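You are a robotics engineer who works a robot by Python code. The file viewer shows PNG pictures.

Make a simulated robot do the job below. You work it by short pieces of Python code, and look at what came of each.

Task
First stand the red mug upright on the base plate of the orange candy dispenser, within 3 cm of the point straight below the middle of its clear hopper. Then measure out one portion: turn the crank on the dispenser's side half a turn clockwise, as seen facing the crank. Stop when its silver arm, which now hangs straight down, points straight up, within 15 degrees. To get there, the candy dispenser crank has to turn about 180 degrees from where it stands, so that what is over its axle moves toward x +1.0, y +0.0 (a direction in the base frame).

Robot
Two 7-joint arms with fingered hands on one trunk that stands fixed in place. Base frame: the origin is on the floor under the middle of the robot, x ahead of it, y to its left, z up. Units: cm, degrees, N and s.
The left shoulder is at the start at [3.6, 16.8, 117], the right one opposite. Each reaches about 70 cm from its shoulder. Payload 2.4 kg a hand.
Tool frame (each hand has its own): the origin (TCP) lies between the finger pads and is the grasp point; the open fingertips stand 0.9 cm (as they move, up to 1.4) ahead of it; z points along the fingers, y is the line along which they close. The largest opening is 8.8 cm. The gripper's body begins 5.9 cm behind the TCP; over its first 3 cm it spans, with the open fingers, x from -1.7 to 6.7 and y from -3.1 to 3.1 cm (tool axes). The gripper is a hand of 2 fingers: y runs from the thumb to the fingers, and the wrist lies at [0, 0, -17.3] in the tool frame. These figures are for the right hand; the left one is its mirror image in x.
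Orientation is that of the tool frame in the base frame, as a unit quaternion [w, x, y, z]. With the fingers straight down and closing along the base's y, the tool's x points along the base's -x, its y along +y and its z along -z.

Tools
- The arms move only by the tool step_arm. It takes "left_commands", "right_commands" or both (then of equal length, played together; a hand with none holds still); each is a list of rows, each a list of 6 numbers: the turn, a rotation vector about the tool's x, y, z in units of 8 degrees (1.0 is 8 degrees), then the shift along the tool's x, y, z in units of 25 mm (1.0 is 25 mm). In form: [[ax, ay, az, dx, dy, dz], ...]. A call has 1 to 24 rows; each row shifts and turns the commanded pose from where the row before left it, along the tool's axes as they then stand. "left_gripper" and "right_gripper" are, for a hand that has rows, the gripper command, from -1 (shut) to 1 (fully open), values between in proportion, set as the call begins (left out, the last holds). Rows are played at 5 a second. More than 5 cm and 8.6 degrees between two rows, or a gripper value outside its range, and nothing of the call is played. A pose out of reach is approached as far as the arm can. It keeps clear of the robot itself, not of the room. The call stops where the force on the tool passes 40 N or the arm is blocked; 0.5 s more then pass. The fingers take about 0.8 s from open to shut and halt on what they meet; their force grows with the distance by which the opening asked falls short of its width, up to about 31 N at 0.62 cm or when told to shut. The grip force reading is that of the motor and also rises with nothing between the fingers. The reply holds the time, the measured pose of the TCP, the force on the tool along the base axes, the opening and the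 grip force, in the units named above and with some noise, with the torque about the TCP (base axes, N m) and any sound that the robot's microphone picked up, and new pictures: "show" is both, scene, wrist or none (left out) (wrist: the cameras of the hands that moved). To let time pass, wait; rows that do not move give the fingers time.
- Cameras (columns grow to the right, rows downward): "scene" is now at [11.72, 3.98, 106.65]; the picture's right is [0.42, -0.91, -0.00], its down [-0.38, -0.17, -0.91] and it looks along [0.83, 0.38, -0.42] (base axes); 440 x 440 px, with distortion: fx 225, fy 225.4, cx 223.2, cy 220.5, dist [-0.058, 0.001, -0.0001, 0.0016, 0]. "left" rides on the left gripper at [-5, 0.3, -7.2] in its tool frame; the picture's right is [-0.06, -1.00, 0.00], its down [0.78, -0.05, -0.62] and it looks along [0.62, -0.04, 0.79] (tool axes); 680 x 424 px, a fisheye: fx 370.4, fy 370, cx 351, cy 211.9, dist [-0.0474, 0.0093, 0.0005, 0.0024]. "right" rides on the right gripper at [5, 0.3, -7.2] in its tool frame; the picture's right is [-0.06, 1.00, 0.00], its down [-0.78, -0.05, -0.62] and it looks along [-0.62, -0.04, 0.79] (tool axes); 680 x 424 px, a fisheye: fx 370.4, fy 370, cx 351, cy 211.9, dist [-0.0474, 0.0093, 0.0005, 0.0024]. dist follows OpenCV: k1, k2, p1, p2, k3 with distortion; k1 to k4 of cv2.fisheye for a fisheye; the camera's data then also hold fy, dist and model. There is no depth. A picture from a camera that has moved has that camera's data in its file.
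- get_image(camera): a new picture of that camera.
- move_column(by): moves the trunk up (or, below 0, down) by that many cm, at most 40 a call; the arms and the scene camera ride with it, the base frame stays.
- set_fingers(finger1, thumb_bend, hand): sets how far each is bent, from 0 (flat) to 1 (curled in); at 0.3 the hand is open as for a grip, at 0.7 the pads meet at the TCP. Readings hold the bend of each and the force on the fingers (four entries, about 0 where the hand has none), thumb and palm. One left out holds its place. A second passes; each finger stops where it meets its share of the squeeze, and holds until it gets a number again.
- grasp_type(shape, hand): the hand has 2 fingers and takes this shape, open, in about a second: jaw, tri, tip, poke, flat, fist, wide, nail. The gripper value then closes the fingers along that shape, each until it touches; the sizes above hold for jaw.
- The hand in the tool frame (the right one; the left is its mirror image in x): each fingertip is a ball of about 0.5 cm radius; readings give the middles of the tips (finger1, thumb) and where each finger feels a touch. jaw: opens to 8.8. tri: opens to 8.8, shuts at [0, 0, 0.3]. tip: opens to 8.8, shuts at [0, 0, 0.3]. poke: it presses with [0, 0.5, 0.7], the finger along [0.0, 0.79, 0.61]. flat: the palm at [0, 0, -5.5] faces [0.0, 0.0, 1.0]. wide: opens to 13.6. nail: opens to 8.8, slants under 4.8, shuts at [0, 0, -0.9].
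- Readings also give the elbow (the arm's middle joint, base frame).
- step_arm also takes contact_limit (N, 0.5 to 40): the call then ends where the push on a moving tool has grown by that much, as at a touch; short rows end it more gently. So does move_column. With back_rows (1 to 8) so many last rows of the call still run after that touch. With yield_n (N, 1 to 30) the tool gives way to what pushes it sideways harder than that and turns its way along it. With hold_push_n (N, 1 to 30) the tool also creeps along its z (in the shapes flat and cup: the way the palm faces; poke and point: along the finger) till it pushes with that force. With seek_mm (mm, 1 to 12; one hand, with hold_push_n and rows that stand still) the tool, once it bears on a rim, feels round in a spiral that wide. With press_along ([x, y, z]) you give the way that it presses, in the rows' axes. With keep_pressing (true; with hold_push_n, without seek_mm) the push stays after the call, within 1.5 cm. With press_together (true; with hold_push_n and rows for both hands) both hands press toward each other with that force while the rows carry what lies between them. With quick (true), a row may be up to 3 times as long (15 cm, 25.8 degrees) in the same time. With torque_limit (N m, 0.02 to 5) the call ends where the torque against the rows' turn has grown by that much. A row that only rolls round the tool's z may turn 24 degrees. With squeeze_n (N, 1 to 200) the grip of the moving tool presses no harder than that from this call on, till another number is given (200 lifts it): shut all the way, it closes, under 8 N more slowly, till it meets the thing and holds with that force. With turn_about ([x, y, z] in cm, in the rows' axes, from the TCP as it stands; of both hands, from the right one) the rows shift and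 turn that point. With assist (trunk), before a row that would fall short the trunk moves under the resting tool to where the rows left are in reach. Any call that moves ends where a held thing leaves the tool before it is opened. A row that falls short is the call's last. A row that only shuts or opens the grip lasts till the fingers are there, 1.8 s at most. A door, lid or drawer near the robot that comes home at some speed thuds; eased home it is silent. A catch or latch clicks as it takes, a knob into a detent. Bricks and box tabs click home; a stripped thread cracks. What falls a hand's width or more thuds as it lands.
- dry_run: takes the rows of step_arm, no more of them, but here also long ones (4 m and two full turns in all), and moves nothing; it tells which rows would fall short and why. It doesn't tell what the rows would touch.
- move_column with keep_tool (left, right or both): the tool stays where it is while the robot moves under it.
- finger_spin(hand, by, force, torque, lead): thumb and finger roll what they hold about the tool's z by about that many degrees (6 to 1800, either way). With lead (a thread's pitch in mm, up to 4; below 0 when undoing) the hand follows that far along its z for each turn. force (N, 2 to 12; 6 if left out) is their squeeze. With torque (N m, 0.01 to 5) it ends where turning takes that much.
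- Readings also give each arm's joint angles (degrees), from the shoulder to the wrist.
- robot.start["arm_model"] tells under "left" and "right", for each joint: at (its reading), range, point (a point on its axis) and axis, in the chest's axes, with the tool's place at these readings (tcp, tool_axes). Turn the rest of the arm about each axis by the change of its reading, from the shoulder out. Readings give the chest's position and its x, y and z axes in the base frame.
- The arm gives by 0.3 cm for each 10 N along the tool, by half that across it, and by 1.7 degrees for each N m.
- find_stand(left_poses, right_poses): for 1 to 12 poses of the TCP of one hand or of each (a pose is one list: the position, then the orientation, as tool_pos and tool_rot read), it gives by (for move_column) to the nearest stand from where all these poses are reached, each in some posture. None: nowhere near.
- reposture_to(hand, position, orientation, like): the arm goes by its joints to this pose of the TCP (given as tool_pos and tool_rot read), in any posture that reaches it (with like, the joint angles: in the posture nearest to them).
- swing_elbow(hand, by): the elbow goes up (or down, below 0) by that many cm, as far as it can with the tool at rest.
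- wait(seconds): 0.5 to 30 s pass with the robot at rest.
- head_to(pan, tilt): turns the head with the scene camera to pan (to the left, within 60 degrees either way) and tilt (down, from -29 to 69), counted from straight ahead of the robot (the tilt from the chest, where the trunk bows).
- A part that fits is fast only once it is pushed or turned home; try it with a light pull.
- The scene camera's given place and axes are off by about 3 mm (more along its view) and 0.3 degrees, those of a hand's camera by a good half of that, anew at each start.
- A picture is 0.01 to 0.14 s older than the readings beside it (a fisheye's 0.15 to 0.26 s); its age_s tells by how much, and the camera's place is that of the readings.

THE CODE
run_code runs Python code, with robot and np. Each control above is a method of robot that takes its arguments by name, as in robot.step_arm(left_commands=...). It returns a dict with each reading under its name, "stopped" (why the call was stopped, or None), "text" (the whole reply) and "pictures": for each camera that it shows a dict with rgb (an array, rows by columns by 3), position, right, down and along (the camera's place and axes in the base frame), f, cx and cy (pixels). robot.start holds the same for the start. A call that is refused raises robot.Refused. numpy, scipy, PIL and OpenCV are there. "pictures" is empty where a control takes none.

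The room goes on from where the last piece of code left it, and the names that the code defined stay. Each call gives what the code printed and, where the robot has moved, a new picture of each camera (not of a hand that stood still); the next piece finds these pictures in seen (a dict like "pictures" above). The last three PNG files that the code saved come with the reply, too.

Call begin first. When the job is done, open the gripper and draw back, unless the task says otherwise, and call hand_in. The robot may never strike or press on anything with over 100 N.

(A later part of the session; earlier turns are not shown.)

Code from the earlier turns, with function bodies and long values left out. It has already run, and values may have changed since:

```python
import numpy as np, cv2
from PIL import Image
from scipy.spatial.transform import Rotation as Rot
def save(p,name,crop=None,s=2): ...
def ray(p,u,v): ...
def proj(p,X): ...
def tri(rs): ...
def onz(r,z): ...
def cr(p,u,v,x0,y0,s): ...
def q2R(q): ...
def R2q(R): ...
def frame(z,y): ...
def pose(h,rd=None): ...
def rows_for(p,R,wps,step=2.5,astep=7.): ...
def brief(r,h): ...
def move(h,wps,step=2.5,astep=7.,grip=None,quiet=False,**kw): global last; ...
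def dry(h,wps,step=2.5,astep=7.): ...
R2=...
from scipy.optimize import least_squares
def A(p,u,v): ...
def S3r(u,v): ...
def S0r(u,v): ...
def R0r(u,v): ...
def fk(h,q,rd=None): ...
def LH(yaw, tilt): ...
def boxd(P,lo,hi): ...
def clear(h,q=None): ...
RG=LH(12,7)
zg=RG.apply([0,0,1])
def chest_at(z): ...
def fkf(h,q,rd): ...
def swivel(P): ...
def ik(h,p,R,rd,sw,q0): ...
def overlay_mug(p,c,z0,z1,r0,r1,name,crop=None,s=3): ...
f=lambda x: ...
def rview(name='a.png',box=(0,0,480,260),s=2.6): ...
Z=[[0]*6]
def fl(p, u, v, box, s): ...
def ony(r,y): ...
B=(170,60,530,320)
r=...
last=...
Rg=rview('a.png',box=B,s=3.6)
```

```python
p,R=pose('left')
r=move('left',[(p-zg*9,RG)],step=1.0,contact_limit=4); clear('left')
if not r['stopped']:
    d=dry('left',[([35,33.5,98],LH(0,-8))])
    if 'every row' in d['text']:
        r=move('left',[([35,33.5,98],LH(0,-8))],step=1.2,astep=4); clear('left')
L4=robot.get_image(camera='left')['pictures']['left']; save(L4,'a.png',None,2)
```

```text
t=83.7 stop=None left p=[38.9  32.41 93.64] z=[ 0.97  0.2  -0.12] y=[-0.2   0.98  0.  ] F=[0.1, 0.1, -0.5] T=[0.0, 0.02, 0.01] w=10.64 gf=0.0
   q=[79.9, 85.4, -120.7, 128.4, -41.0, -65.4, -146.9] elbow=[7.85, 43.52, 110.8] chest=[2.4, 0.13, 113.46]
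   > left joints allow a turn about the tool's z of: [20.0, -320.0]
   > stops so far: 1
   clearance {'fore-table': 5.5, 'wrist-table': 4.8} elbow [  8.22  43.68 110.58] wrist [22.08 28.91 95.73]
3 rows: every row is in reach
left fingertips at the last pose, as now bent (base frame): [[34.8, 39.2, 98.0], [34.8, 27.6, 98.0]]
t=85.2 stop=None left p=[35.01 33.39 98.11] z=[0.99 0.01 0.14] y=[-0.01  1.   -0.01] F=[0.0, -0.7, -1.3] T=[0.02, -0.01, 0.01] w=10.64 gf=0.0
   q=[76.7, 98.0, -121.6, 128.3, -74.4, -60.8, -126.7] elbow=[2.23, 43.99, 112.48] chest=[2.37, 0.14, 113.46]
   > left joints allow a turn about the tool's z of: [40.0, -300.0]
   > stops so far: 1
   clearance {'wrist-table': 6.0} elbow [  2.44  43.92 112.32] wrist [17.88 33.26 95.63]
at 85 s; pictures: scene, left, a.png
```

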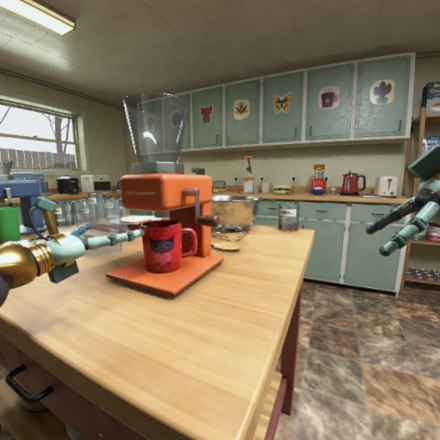

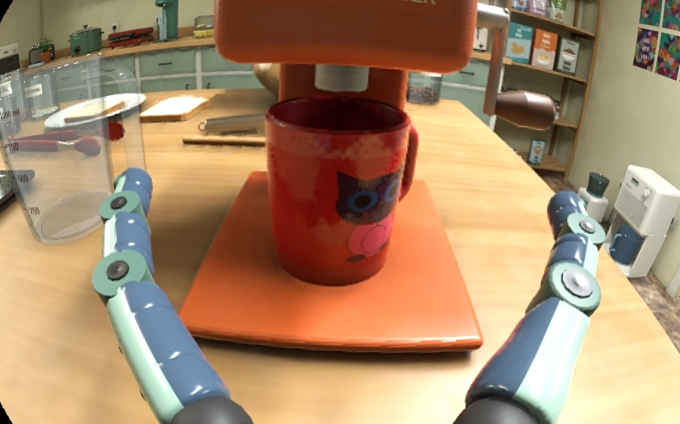

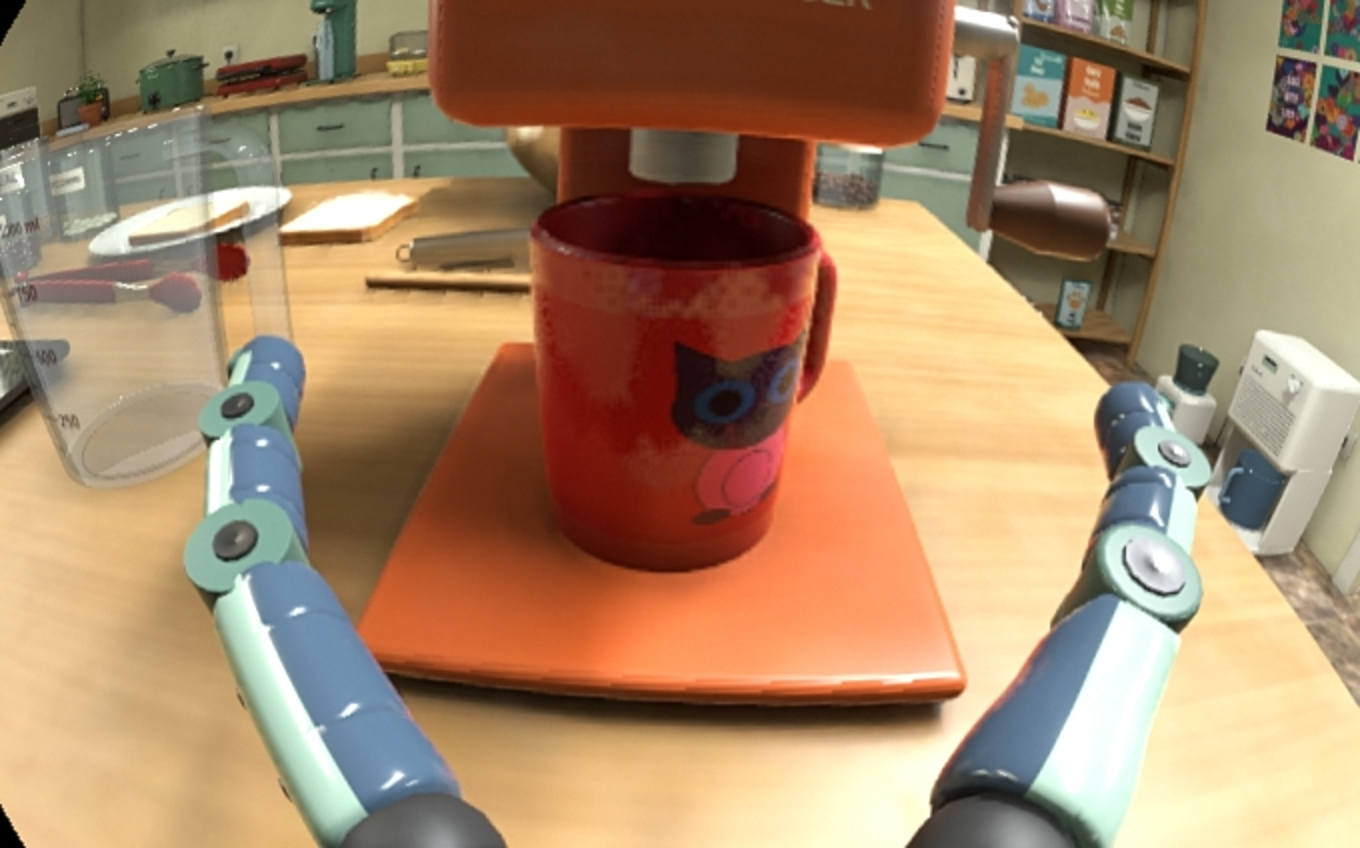

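```python
def onx(r,x):
    o,d=r; return o+d*(x-o[0])/d[0]
rim=[A(L4,u,v) for u,v in [(530,235),(570,200),(680,192),(780,208),(822,245),(780,266),(680,269),(570,256)]]+[fl(Rg,u,v,B,3.6) for u,v in [(640,333),(868,328)]]
f=lambda x:[np.linalg.norm(onz(q,x[2])[:2]-x[:2])-3.97 for q in rim[:8]]
s=least_squares(f,[47,34,96.8]); print('mug rim',s.x,s.fun)
for n,u,v in [('spout',684,170),('axle end',1015,38),('axle at head',955,30),('arm bottom',977,230),('knob root',992,208),('knob widest top',1055,181),('knob widest bot',1045,252),('knob top 2',1095,193),('knob bot 2',1085,261),('knob end',1112,228)]:
    print(n,onx(A(L4,u,v),47.2))
last=robot.move_column(by=-7,keep_tool='both'); brief(last,'left'); brief(last,'right'); clear('left')
AX=np.array([47.2,23.0,103.5]); RAD=5.3
RK=frame([0,1,0],[-1,0,0]); print(RK.as_matrix())
def crank(a,y=None,rad=None):
    Q=Rot.from_euler('y',a,degrees=True); c=AX.copy()
    if y is not None: c[1]=y
    return c+Q.apply([0,0,-(rad or RAD)]),Q*RK
d=dry('right',[crank(0,12),crank(0)]+[crank(a) for a in range(30,181,30)],step=4,astep=15)
```

```text
mug rim [46.26 33.96 96.89] [-0.01 -0.08  0.    0.1  -0.11  0.03 -0.04  0.1 ]
spout [47.2  33.87 98.18]
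axle end [ 47.2   25.02 103.25]
axle at head [ 47.2   26.85 103.09]
arm bottom [47.2  25.3  97.35]
knob root [47.2  24.94 98.09]
knob widest top [47.2  23.02 99.26]
knob widest bot [47.2  22.88 97.01]
knob top 2 [47.2  21.53 99.16]
knob bot 2 [47.2  21.35 96.95]
knob end [47.2  20.61 98.18]
t=86.9 stop=None left p=[35.04 33.43 98.14] z=[0.99 0.01 0.14] y=[-0.01  1.   -0.01] F=[-0.2, -1.1, 0.7] T=[0.02, 0.04, 0.02] w=10.64 gf=0.1
   q=[83.5, 111.3, -110.7, 139.2, -65.2, -45.7, -132.7] elbow=[-2.57, 42.82, 107.29] chest=[3.26, -0.0, 106.71]
   > stops so far: 1
t=86.9 stop=None right p=[41.81 -1.88 98.98] z=[ 0.01  0.71 -0.71] y=[-1.    0.01  0.  ] F=[-0.4, -0.6, 0.3] T=[0.01, 0.02, -0.01] w=8.82 gf=0.1
   q=[66.1, 27.9, -34.6, 102.3, 90.9, -92.5, -118.0] elbow=[27.2, -28.15, 95.95] chest=[3.26, -0.0, 106.71]
   > stops so far: 1
   clearance {'wrist-table': 6.0} elbow [ -2.26  43.   107.05] wrist [17.91 33.32 95.65]
[[ 0. -1.  0.]
 [ 0.  0.  1.]
 [-1.  0.  0.]]
19 rows: every row is in reach
right fingertips at the last pose, as now bent (base frame): [[52.1, 23.4, 108.7], [42.2, 23.3, 108.7]]
at 87 s; pictures: scene
```

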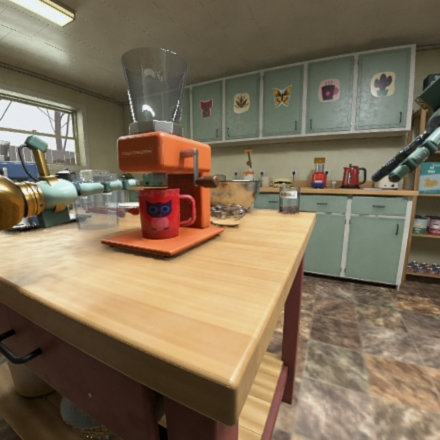

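```python
r=move('right',[crank(0,13)],step=1.8,astep=5); clear('right')
R5=robot.get_image(camera='right')['pictures']['right']
B2=(230,40,470,424); Image.fromarray(cv2.resize(R5['rgb'][B2[1]:B2[3],B2[0]:B2[2]],None,fx=3,fy=3,interpolation=cv2.INTER_CUBIC)[::-1,::-1]).save('a.png')
```

```text
t=89.4 stop=None right p=[47.19 13.12 98.07] z=[ 0.  1. -0.] y=[-1.  0. -0.] F=[0.0, -0.7, -0.1] T=[-0.01, 0.01, -0.01] w=8.82 gf=0.0
   q=[52.9, -0.7, -27.4, 75.1, 96.9, -63.5, -150.6] elbow=[26.15, -15.3, 89.44] chest=[3.17, 0.15, 106.74]
   > right joints allow a turn about the tool's z of: [350.0, -20.0]
   > stops so far: 1
   clearance {} elbow [ 26.37 -15.08  89.28] wrist [47.23 -4.19 98.09]
at 89 s; pictures: scene, right, a.png
```

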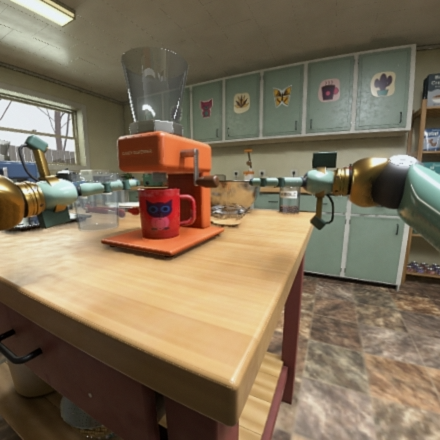

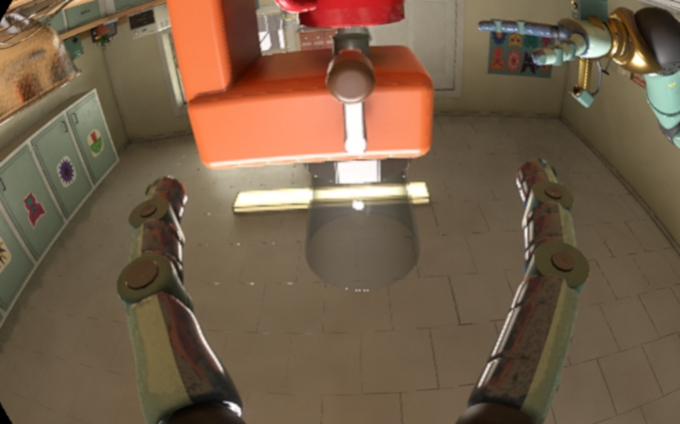

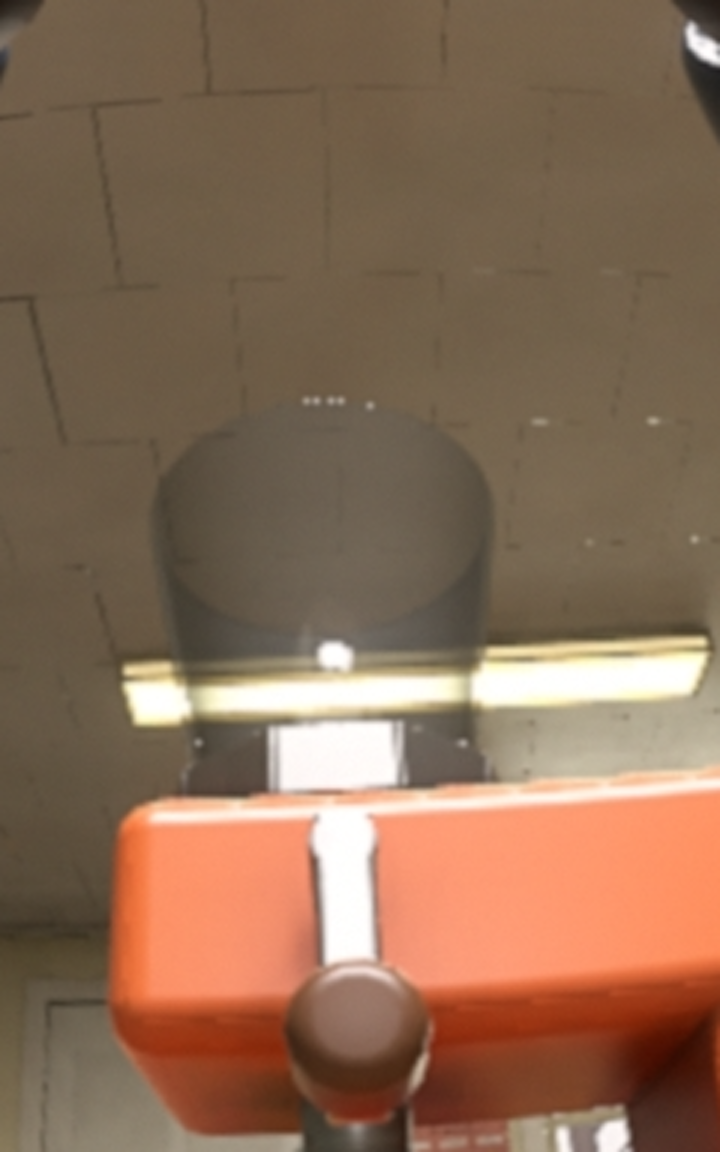

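```python
kn=[fl(R5,357,1018,B2,3),fl(Rg,817,310,B,3.6),A(L4,1108,227),A(R2,711,204)]
ax=[fl(R5,344,843,B2,3),fl(Rg,787,121,B,3.6),A(L4,1015,38),A(R2,731,385)]
K,e=tri(kn); print('knob',K,e); X,e=tri(ax); print('axle',X,e)
for q in kn[:2]+kn[3:]: print('k',ony(q,21.0))
for q in ax[:2]+ax[3:]: print('a',ony(q,25.0))
print('knob width',ony(fl(R5,286,1035,B2,3),22),ony(fl(R5,432,1030,B2,3),22))
print('arm bottom',ony(fl(R5,362,1121,B2,3),25.2))
```

```text
knob [47.15 20.98 98.24] [0.22, 0.1, 0.15, 0.2]
axle [ 47.22  25.19 103.27] [0.21, 0.17, 0.16, 0.34]
k [47.3  21.   98.08]
k [47.22 21.   98.31]
k [47.   21.   98.39]
a [ 47.33  25.   102.99]
a [ 47.33  25.   103.17]
a [ 46.99  25.   103.61]
knob width [46.24 22.   98.19] [48.42 22.   98.14]
arm bottom [47.35 25.2  97.49]
at 89 s; pictures: none, as the robot has not moved
```

```python
AX=np.array([47.28,22.6,103.2]); RAD=5.08
r=move('right',[crank(0,18)],step=1.2,grip=0.1); clear('right')
r=move('right',[crank(0)],step=0.7,contact_limit=4); clear('right')
L5=robot.get_image(camera='left')['pictures']['left']; save(L5,'a.png',(420,0,680,200),4)
```

```text
t=90.7 stop=None right p=[47.27 17.98 98.16] z=[-0.  1.  0.] y=[-1. -0.  0.] F=[-0.7, -0.5, -0.3] T=[0.0, -0.01, 0.02] w=4.76 gf=0.1
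   q=[55.5, -7.5, -29.5, 67.8, 94.5, -59.9, -152.9] elbow=[26.64, -11.99, 90.59] chest=[3.17, 0.17, 106.74]
   > right joints allow a turn about the tool's z of: [330.0, -20.0]
   > stops so far: 1
   clearance {} elbow [ 26.77 -11.67  90.55] wrist [47.3   0.67 98.11]
t=92.9 stop=None right p=[47.21 22.57 98.11] z=[-0.  1. -0.] y=[-1. -0. -0.] F=[0.0, 0.1, 0.0] T=[0.01, 0.0, -0.02] w=4.82 gf=0.2
   q=[58.7, -14.5, -30.7, 58.6, 92.9, -56.6, -156.6] elbow=[26.39, -8.59, 92.27] chest=[3.17, 0.2, 106.74]
   > right joints allow a turn about the tool's z of: [330.0, -10.0]
   > stops so far: 1
   clearance {} elbow [27.   -8.41 92.31] wrist [47.24  5.26 98.17]
at 93 s; pictures: scene, right, a.png
```

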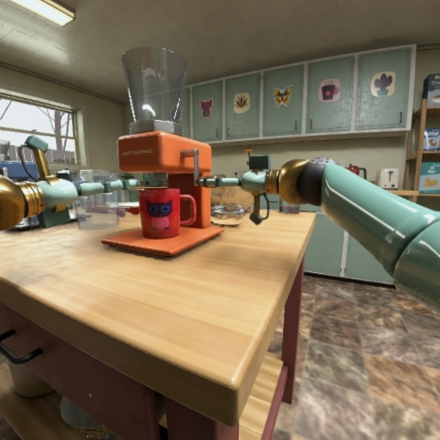

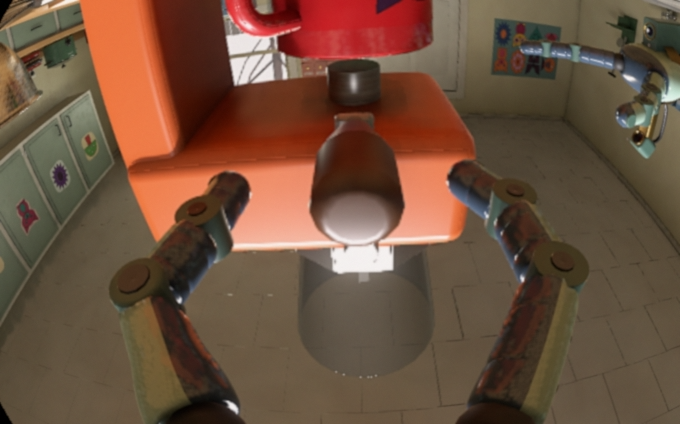

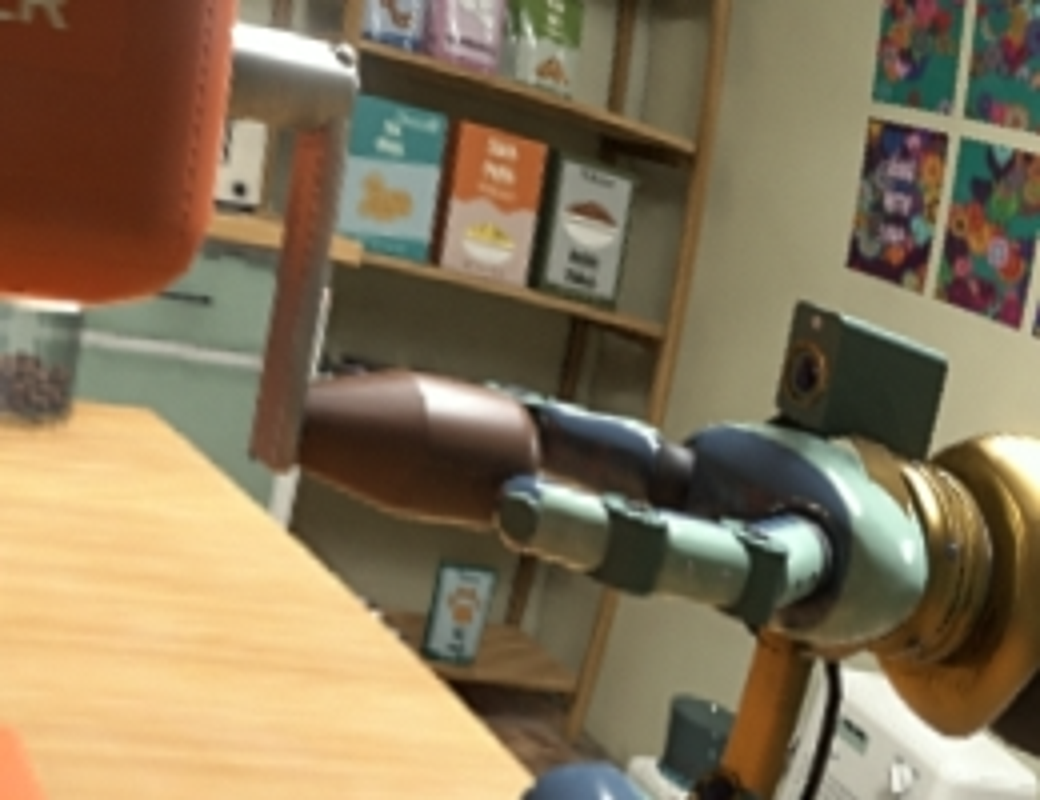

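```python
last=robot.step_arm(right_commands=Z*7,right_gripper=-1,squeeze_n=10); brief(last,'right')
print(last['right_fingertips'],last['right_finger forces'])
ang=0.
def turn(a1,da=3.,lim=10):
    global ang
    n=int(np.ceil(abs(a1-ang)/da)); wps=[crank(a) for a in np.linspace(ang,a1,n+1)[1:]]
    r=move('right',wps,step=5,astep=8,quiet=True,contact_limit=lim)
    p,R=pose('right'); v=(R*RK.inv()).apply([0,0,-1]); ang=float(np.degrees(np.arctan2(-v[0],-v[2])))
    if ang<-90: ang+=360
    F=np.array(r['right_contact_force']); Fl=R.inv().apply(F)
    print(f"ang={ang:.1f} p={p} F(rad,tan,ax)={Fl} T={r['right_wrist_torque']} w={r['right_grip_width']} ff={r['right_finger forces']} tips={r['right_fingertips']} el={r['right_elbow']} q={r['right_joint angles']}")
    for l in r['text'].split('\n'):
        if 'sound' in l or 'heard' in l: print('  >',l)
    return r
if 1.6<last['right_grip_width']<2.6:
    r=turn(10,2,8)
    if not r['stopped']: r=turn(20,2,8)
L5=robot.get_image(camera='left')['pictures']['left']; save(L5,'a.png',(200,0,680,300),2.5)
```

```text
t=95.8 stop=None right p=[47.19 22.59 98.09] z=[-0.  1. -0.] y=[-1. -0. -0.] F=[-0.5, 0.4, 0.2] T=[-0.02, -0.02, -0.01] w=1.83 gf=9.9
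   q=[58.7, -14.5, -30.7, 58.6, 92.9, -56.6, -156.5] elbow=[26.39, -8.59, 92.27] chest=[3.25, 0.23, 106.51]
   > right joints allow a turn about the tool's z of: [330.0, -10.0]
   > stops so far: 1
[[-0.02, 1.34, 0.25], [-0.02, -1.18, 0.23]] [8.7, 0.0, 0.0, 0.1, 8.2, 0.1]
ang=9.9 p=[46.56 22.54 98.17] F(rad,tan,ax)=[ 3.07 -1.04  0.2 ] T=[0.0, -0.01, -0.01] w=1.89 ff=[8.0, 0.0, 0.0, 0.1, 9.8, 0.1] tips=[[-0.02, 1.34, 0.25], [-0.03, -1.28, 0.21]] el=[26.35, -9.1, 91.97] q=[57.0, -13.7, -31.6, 62.6, 91.5, -55.7, -144.1]
ang=20.1 p=[45.52 22.5  98.33] F(rad,tan,ax)=[ 5.7  -1.01 -2.71] T=[-0.01, 0.02, 0.0] w=1.91 ff=[9.5, 0.1, 0.0, 0.0, 9.5, 0.0] tips=[[-0.02, 1.34, 0.25], [-0.03, -1.28, 0.21]] el=[25.95, -9.29, 90.87] q=[55.4, -13.2, -32.4, 66.1, 90.5, -55.3, -131.7]
at 99 s; pictures: scene, right, a.png
```

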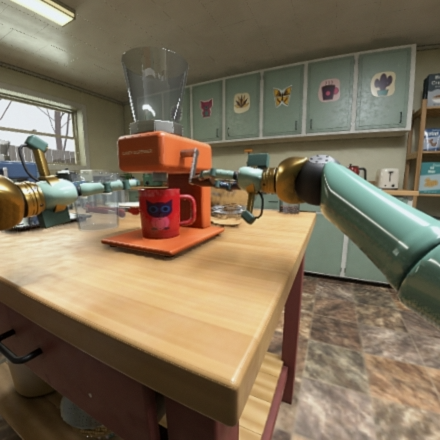

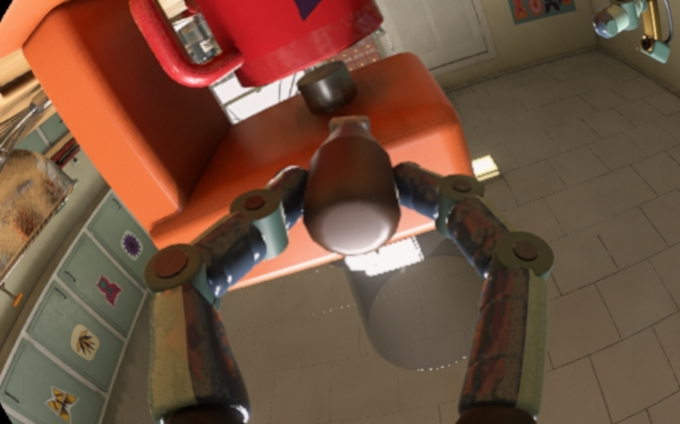

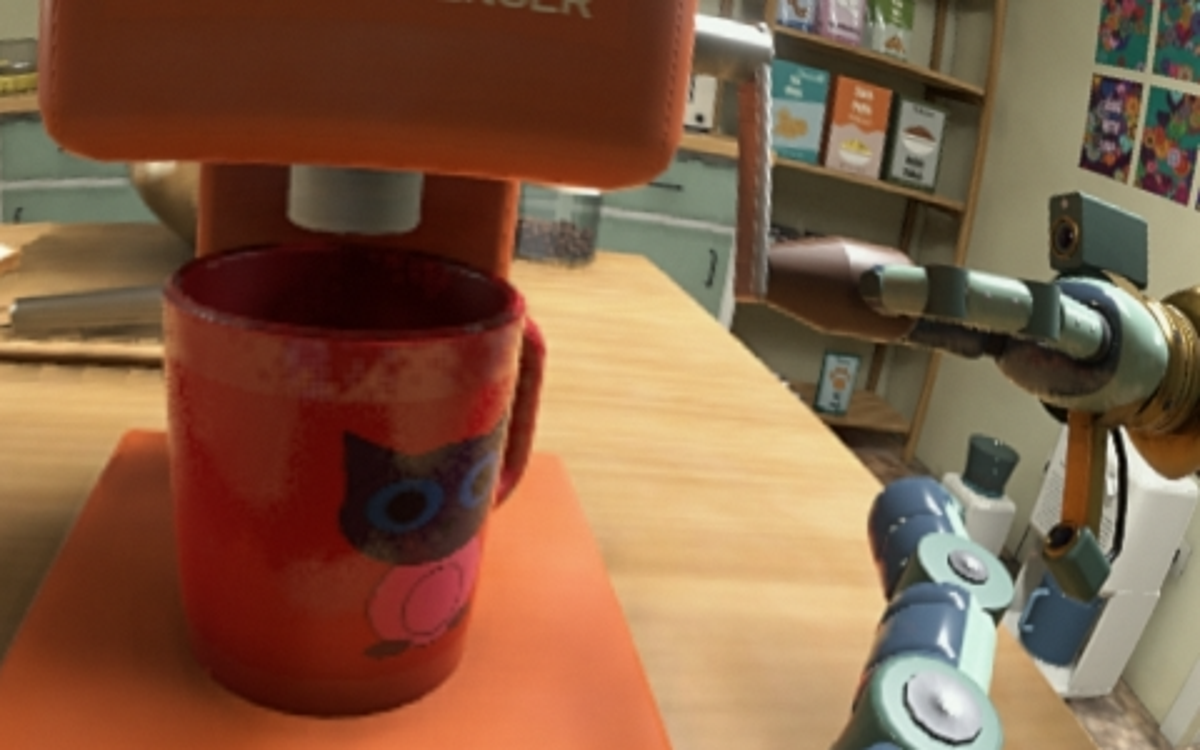

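```python
def state(r,show=True):
    global ang
    p,R=pose('right',r); v=(R*RK.inv()).apply([0,0,-1]); ang=float(np.degrees(np.arctan2(-v[0],-v[2])))
    if ang<-90: ang+=360
    Fl=R.inv().apply(np.array(r['right_contact_force']))
    pa=np.degrees(np.arctan2(-(p[0]-AX[0]),-(p[2]-AX[2]))); pa+=360*(pa<-90)
    if show:
        print(f"roll={ang:.1f} posang={pa:.1f} rad={np.hypot(p[0]-AX[0],p[2]-AX[2]):.2f} p={p} F={Fl} w={r['right_grip_width']} ff={r['right_finger forces'][0]},{r['right_finger forces'][4]} el={r['right_elbow']} stop={r['stopped']}")
        for l in r['text'].split('\n'):
            if not any(l.startswith(s) for s in ('left_','right_','time','trunk travel','chest','head pan','right joints','stops so far')): print('   >',l)
    return Fl
track=[]
def arc(total,n=4,lim=10):
    global last
    Fl=state(last,False); da=np.radians(total/n)
    dr=np.clip(0.018*Fl[0],-.15,.15); dz=np.clip(0.02*Fl[2],-.1,.1)
    row=[0,0,float(total/n/8),float((RAD*(np.cos(da)-1)+dr/n)/2.5),float(RAD*np.sin(da)/2.5),float(dz/n/2.5)]
    last=robot.step_arm(right_commands=[row]*n+Z*3,contact_limit=lim)
    Fl=state(last); track.append((ang,*last['right_tool_pos'],*Fl)); return Fl
for i in range(7):
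    Fl=arc(10)
    if last['stopped'] or np.linalg.norm(Fl)>11 or last['right_grip_width']<1.5: break
L5=robot.get_image(camera='left')['pictures']['left']; save(L5,'a.png',(200,0,680,300),2.5)
```

```text
roll=30.2 posang=30.3 rad=5.21 p=[44.65 22.47 98.7 ] F=[ 2.1  -1.57  0.39] w=1.91 ff=8.5,9.6 el=[25.87, -9.79, 90.43] stop=None
roll=40.2 posang=40.8 rad=5.31 p=[43.81 22.53 99.18] F=[ 4.69 -0.95 -0.49] w=1.91 ff=8.8,10.2 el=[25.67, -10.24, 89.78] stop=None
roll=50.1 posang=50.2 rad=5.20 p=[43.28 22.53 99.87] F=[ 0.49 -0.12  0.3 ] w=1.93 ff=8.3,9.1 el=[25.65, -10.11, 89.8] stop=None
roll=60.0 posang=58.7 rad=5.27 p=[ 42.78  22.49 100.46] F=[-0.17 -0.91  1.  ] w=1.93 ff=8.5,8.8 el=[25.84, -10.22, 89.91] stop=None
roll=70.0 posang=68.9 rad=5.26 p=[ 42.37  22.49 101.31] F=[ 1.43 -0.44 -0.4 ] w=1.93 ff=8.7,9.6 el=[25.64, -10.2, 89.98] stop=None
roll=80.2 posang=77.2 rad=5.32 p=[ 42.09  22.56 102.02] F=[ 2.18 -1.45 -2.49] w=1.92 ff=9.0,9.9 el=[26.03, -10.11, 90.44] stop=None
roll=90.0 posang=88.2 rad=5.35 p=[ 41.93  22.6  103.03] F=[ 2.8  -1.7  -0.39] w=1.86 ff=8.5,9.6 el=[26.18, -9.91, 90.4] stop=None
at 110 s; pictures: scene, right, a.png
```

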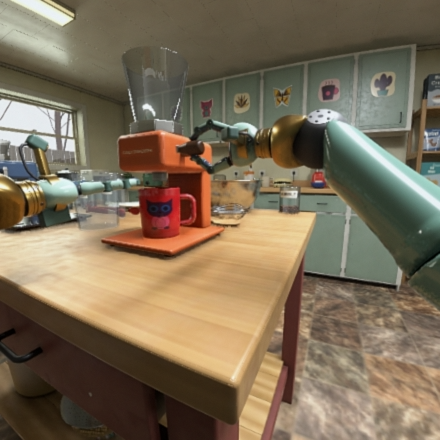

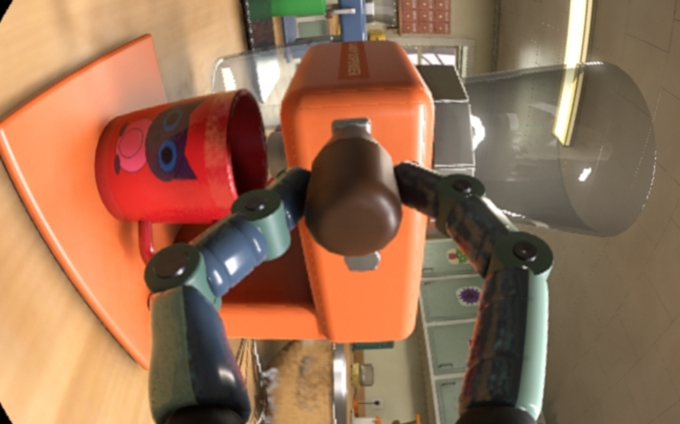

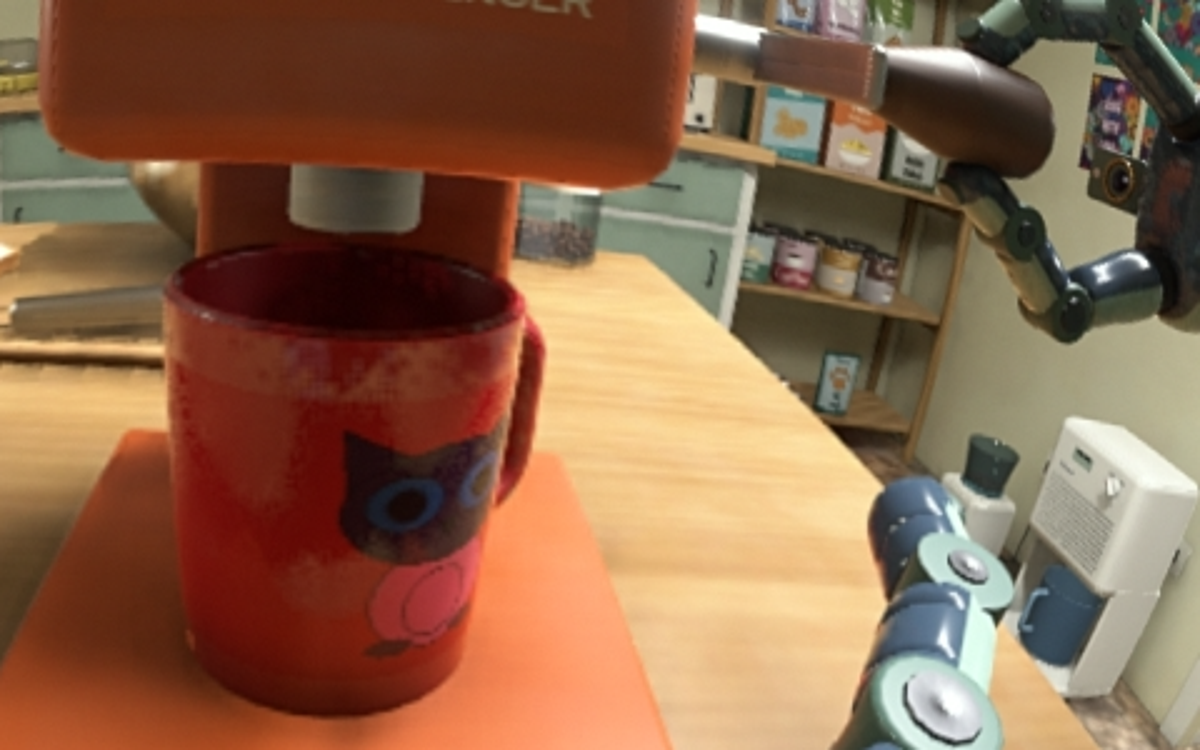

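```python
RAD=5.3
for i in range(8):
    Fl=arc(10)
    if last['stopped'] or np.linalg.norm(Fl)>11 or last['right_grip_width']<1.5: break
L5=robot.get_image(camera='left')['pictures']['left']; save(L5,'a.png',(200,0,680,300),2.5)
T=np.array(track); f=lambda x:np.hypot(T[:,1]-x[0],T[:,3]-x[1])+0.015*T[:,4]*0-x[2]
s=least_squares(f,[47.2,103.3,5.3]); print('circle',s.x)
```

```text
roll=100.1 posang=98.1 rad=5.25 p=[ 42.08  22.6  103.94] F=[ 1.87 -0.33  0.  ] w=1.84 ff=8.6,9.4 el=[26.26, -9.63, 90.89] stop=None
roll=110.2 posang=107.6 rad=5.22 p=[ 42.3   22.46 104.78] F=[ 2.99 -1.42 -1.5 ] w=1.84 ff=8.7,9.8 el=[26.47, -9.72, 91.58] stop=None
roll=120.1 posang=118.4 rad=5.34 p=[ 42.58  22.6  105.74] F=[ 0.32 -1.45  0.4 ] w=1.8 ff=8.1,9.3 el=[27.04, -9.29, 92.34] stop=None
roll=130.0 posang=128.3 rad=5.28 p=[ 43.14  22.5  106.47] F=[ 0.03 -1.2   0.1 ] w=1.79 ff=8.1,9.5 el=[27.77, -9.94, 92.92] stop=None
roll=139.9 posang=137.2 rad=5.30 p=[ 43.68  22.5  107.09] F=[-0.91 -0.63  0.2 ] w=1.79 ff=8.3,9.3 el=[27.75, -9.6, 93.91] stop=None
roll=150.3 posang=147.9 rad=5.27 p=[ 44.48  22.56 107.67] F=[-0.3  -0.29  0.2 ] w=1.78 ff=7.9,9.1 el=[28.33, -9.29, 94.71] stop=None
roll=160.0 posang=158.4 rad=5.13 p=[ 45.39  22.47 107.97] F=[ 1.89 -0.81  0.8 ] w=1.78 ff=8.6,9.4 el=[28.38, -8.98, 95.44] stop=None
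roll=170.1 posang=168.9 rad=5.16 p=[ 46.29  22.52 108.26] F=[ 1.44 -1.27  0.71] w=1.78 ff=8.1,9.7 el=[28.82, -8.57, 95.83] stop=None
circle [ 47.11 103.2    5.13]
at 123 s; pictures: scene, right, a.png
```

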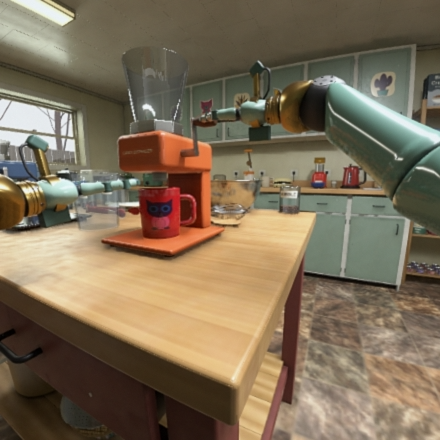

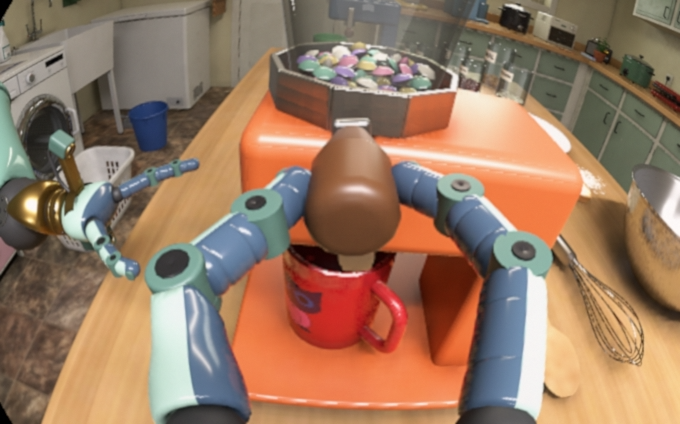

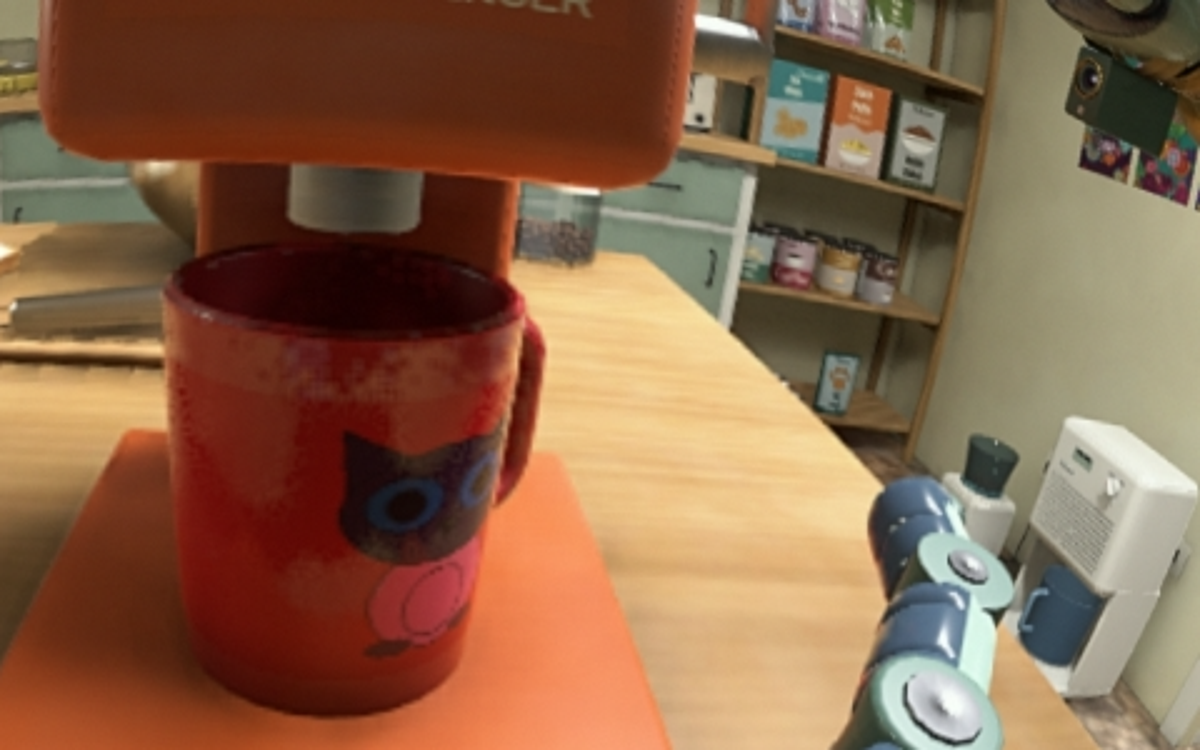

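```python
RAD=5.15
Fl=arc(10)
last=robot.wait(seconds=1.0); state(last)
if abs(last['right_tool_pos'][0]-47.19)<0.35:
    last=robot.step_arm(right_commands=Z*5,right_gripper=0.1); brief(last,'right')
    p,R=pose('right')
    r=move('right',[(p+[0,-6,0],None)],step=1,contact_limit=4)
    r=move('right',[(p+[0,-13,-2],Rot.from_euler('x',25,degrees=True)*R)],step=1.5,astep=4,grip=1); clear('right')
    R6=robot.get_image(camera='right')['pictures']['right']; save(R6,'a.png',(170,0,530,424),2.6)
```

```text
roll=180.0 posang=178.2 rad=5.04 p=[ 47.12  22.46 108.24] F=[-1.4  -1.6  -0.51] w=1.77 ff=8.2,9.0 el=[29.38, -9.14, 97.13] stop=None
roll=180.0 posang=178.1 rad=5.05 p=[ 47.11  22.46 108.25] F=[-2.3  0.  -1.5] w=1.77 ff=8.5,9.1 el=[29.38, -9.14, 97.13] stop=None
t=127.6 stop=None right p=[ 47.11  22.48 108.28] z=[-0.  1.  0.] y=[1. 0. 0.] F=[0.8, 0.3, -0.4] T=[0.02, 0.0, -0.01] w=4.77 gf=0.0
   q=[71.3, -13.4, -32.2, 62.9, 92.2, -55.4, 40.3] elbow=[29.38, -9.14, 97.13] chest=[3.24, 0.21, 106.49]
   > right joints allow a turn about the tool's z of: [130.0, -210.0]
   > stops so far: 1
t=130.5 stop=None right p=[ 47.03  16.51 108.33] z=[0. 1. 0.] y=[1. 0. 0.] F=[-0.5, -0.1, -0.4] T=[0.03, -0.01, 0.02] w=4.77 gf=0.0
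   q=[66.9, -4.5, -29.7, 74.7, 93.8, -60.1, 44.8] elbow=[29.49, -13.33, 94.83] chest=[3.24, 0.18, 106.49]
   > right joints allow a turn about the tool's z of: [130.0, -210.0]
   > stops so far: 1
t=132.2 stop=None right p=[ 47.36   9.49 106.38] z=[-0.    0.91  0.42] y=[1. 0. 0.] F=[0.1, -0.3, -1.0] T=[0.02, -0.02, 0.01] w=8.71 gf=0.1
   q=[50.5, -5.2, -15.6, 77.4, 112.4, -62.2, 22.8] elbow=[25.43, -13.44, 88.75] chest=[3.23, 0.17, 106.44]
   > right joints allow a turn about the tool's z of: [170.0, -190.0]
   > stops so far: 1
   clearance {} elbow [ 25.71 -13.29  88.65] wrist [47.46 -6.18 99.03]
at 132 s; pictures: scene, right, a.png
```

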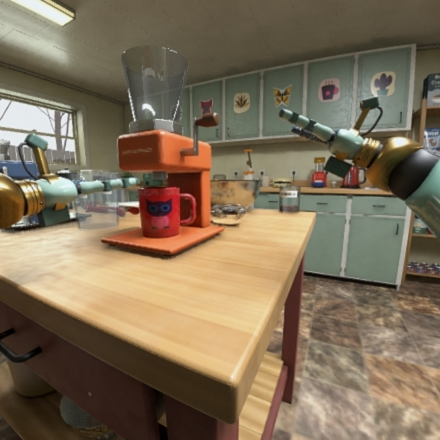

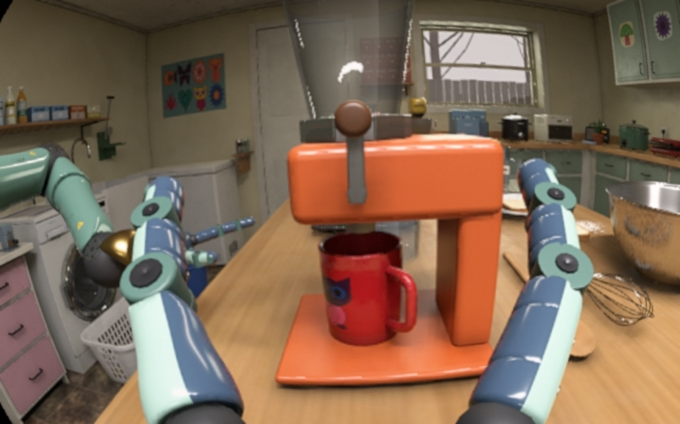

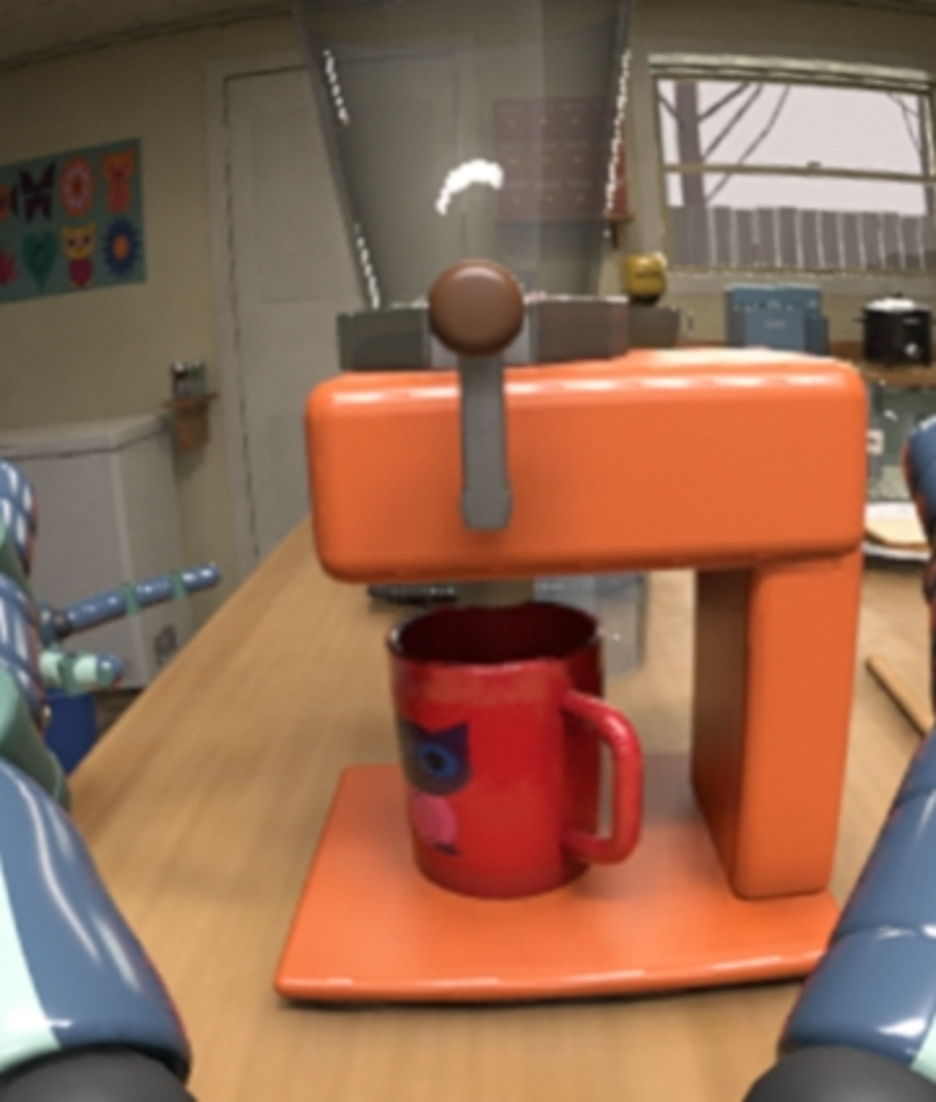

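```python
d=dry('left',[([30,42,100],LH(-5,-8))])
if 'every row' in d['text']:
    r=move('left',[([30,42,100],LH(-5,-8))],step=1.2,astep=4); clear('left')
p,R=pose('right'); r=move('right',[(p+[0,-5,1],None)],step=1.5)
last=robot.wait(seconds=5)
R7=robot.get_image(camera='right')['pictures']['right']; save(R7,'a.png',(250,50,480,380),3.2)
k=ony(cr(R6,476,305,170,0,2.6),21.0); a=ony(cr(R6,486,498,170,0,2.6),25.1); t=ony(cr(R6,481,365,170,0,2.6),25.1)
print('knob',k,'axle',a,'lean from up: knob',np.degrees(np.arctan2(k[0]-a[0],k[2]-a[2])),'arm',np.degrees(np.arctan2(t[0]-a[0],t[2]-a[2])))
print('mug mid',ony(cr(R6,496,634,170,0,2.6),34.0),'collar mid',ony(cr(R6,483,330,170,0,2.6),34.0))
print('plate corner',onz(cr(R6,277,985,170,0,2.6),87.4))
Sx=robot.get_image(camera='scene')['pictures']['scene']; save(Sx,'b.png',(0,30,330,290),3.6)
```

```text
5 rows: every row is in reach
left fingertips at the last pose, as now bent (base frame): [[30.4, 47.8, 100.0], [29.4, 36.2, 100.0]]
t=134.4 stop=None left p=[ 30.12  41.89 100.06] z=[ 0.99 -0.09  0.15] y=[0.09 1.   0.  ] F=[0.3, -0.4, -0.1] T=[0.01, 0.01, 0.01] w=10.64 gf=0.0
   q=[78.4, 126.7, -104.0, 124.6, -108.0, -38.8, -81.2] elbow=[-8.69, 40.08, 110.42] chest=[3.08, 0.12, 106.61]
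   > left joints allow a turn about the tool's z of: [130.0, -250.0]
   > stops so far: 1
   clearance {} elbow [ -8.35  40.15 110.18] wrist [13.07 43.4  97.48]
t=135.6 stop=None right p=[ 47.19   4.53 107.29] z=[-0.01  0.91  0.42] y=[1.   0.01 0.  ] F=[-0.3, -0.5, 0.0] T=[0.01, -0.03, 0.03] w=8.71 gf=0.1
   q=[49.7, 0.4, -12.1, 81.5, 115.0, -65.5, 27.0] elbow=[25.4, -16.53, 88.77] chest=[3.09, 0.09, 106.61]
   > right joints allow a turn about the tool's z of: [170.0, -200.0]
   > stops so far: 1
knob [ 47.27  21.   108.3 ] axle [ 47.14  25.1  103.45] lean from up: knob 1.5327940236567024 arm 0.9659996824779788
mug mid [46.99 34.   96.86] collar mid [ 47.11  34.   107.77]
plate corner [39.35 25.52 87.4 ]
at 141 s; pictures: scene, right, left, a.png, b.png
```

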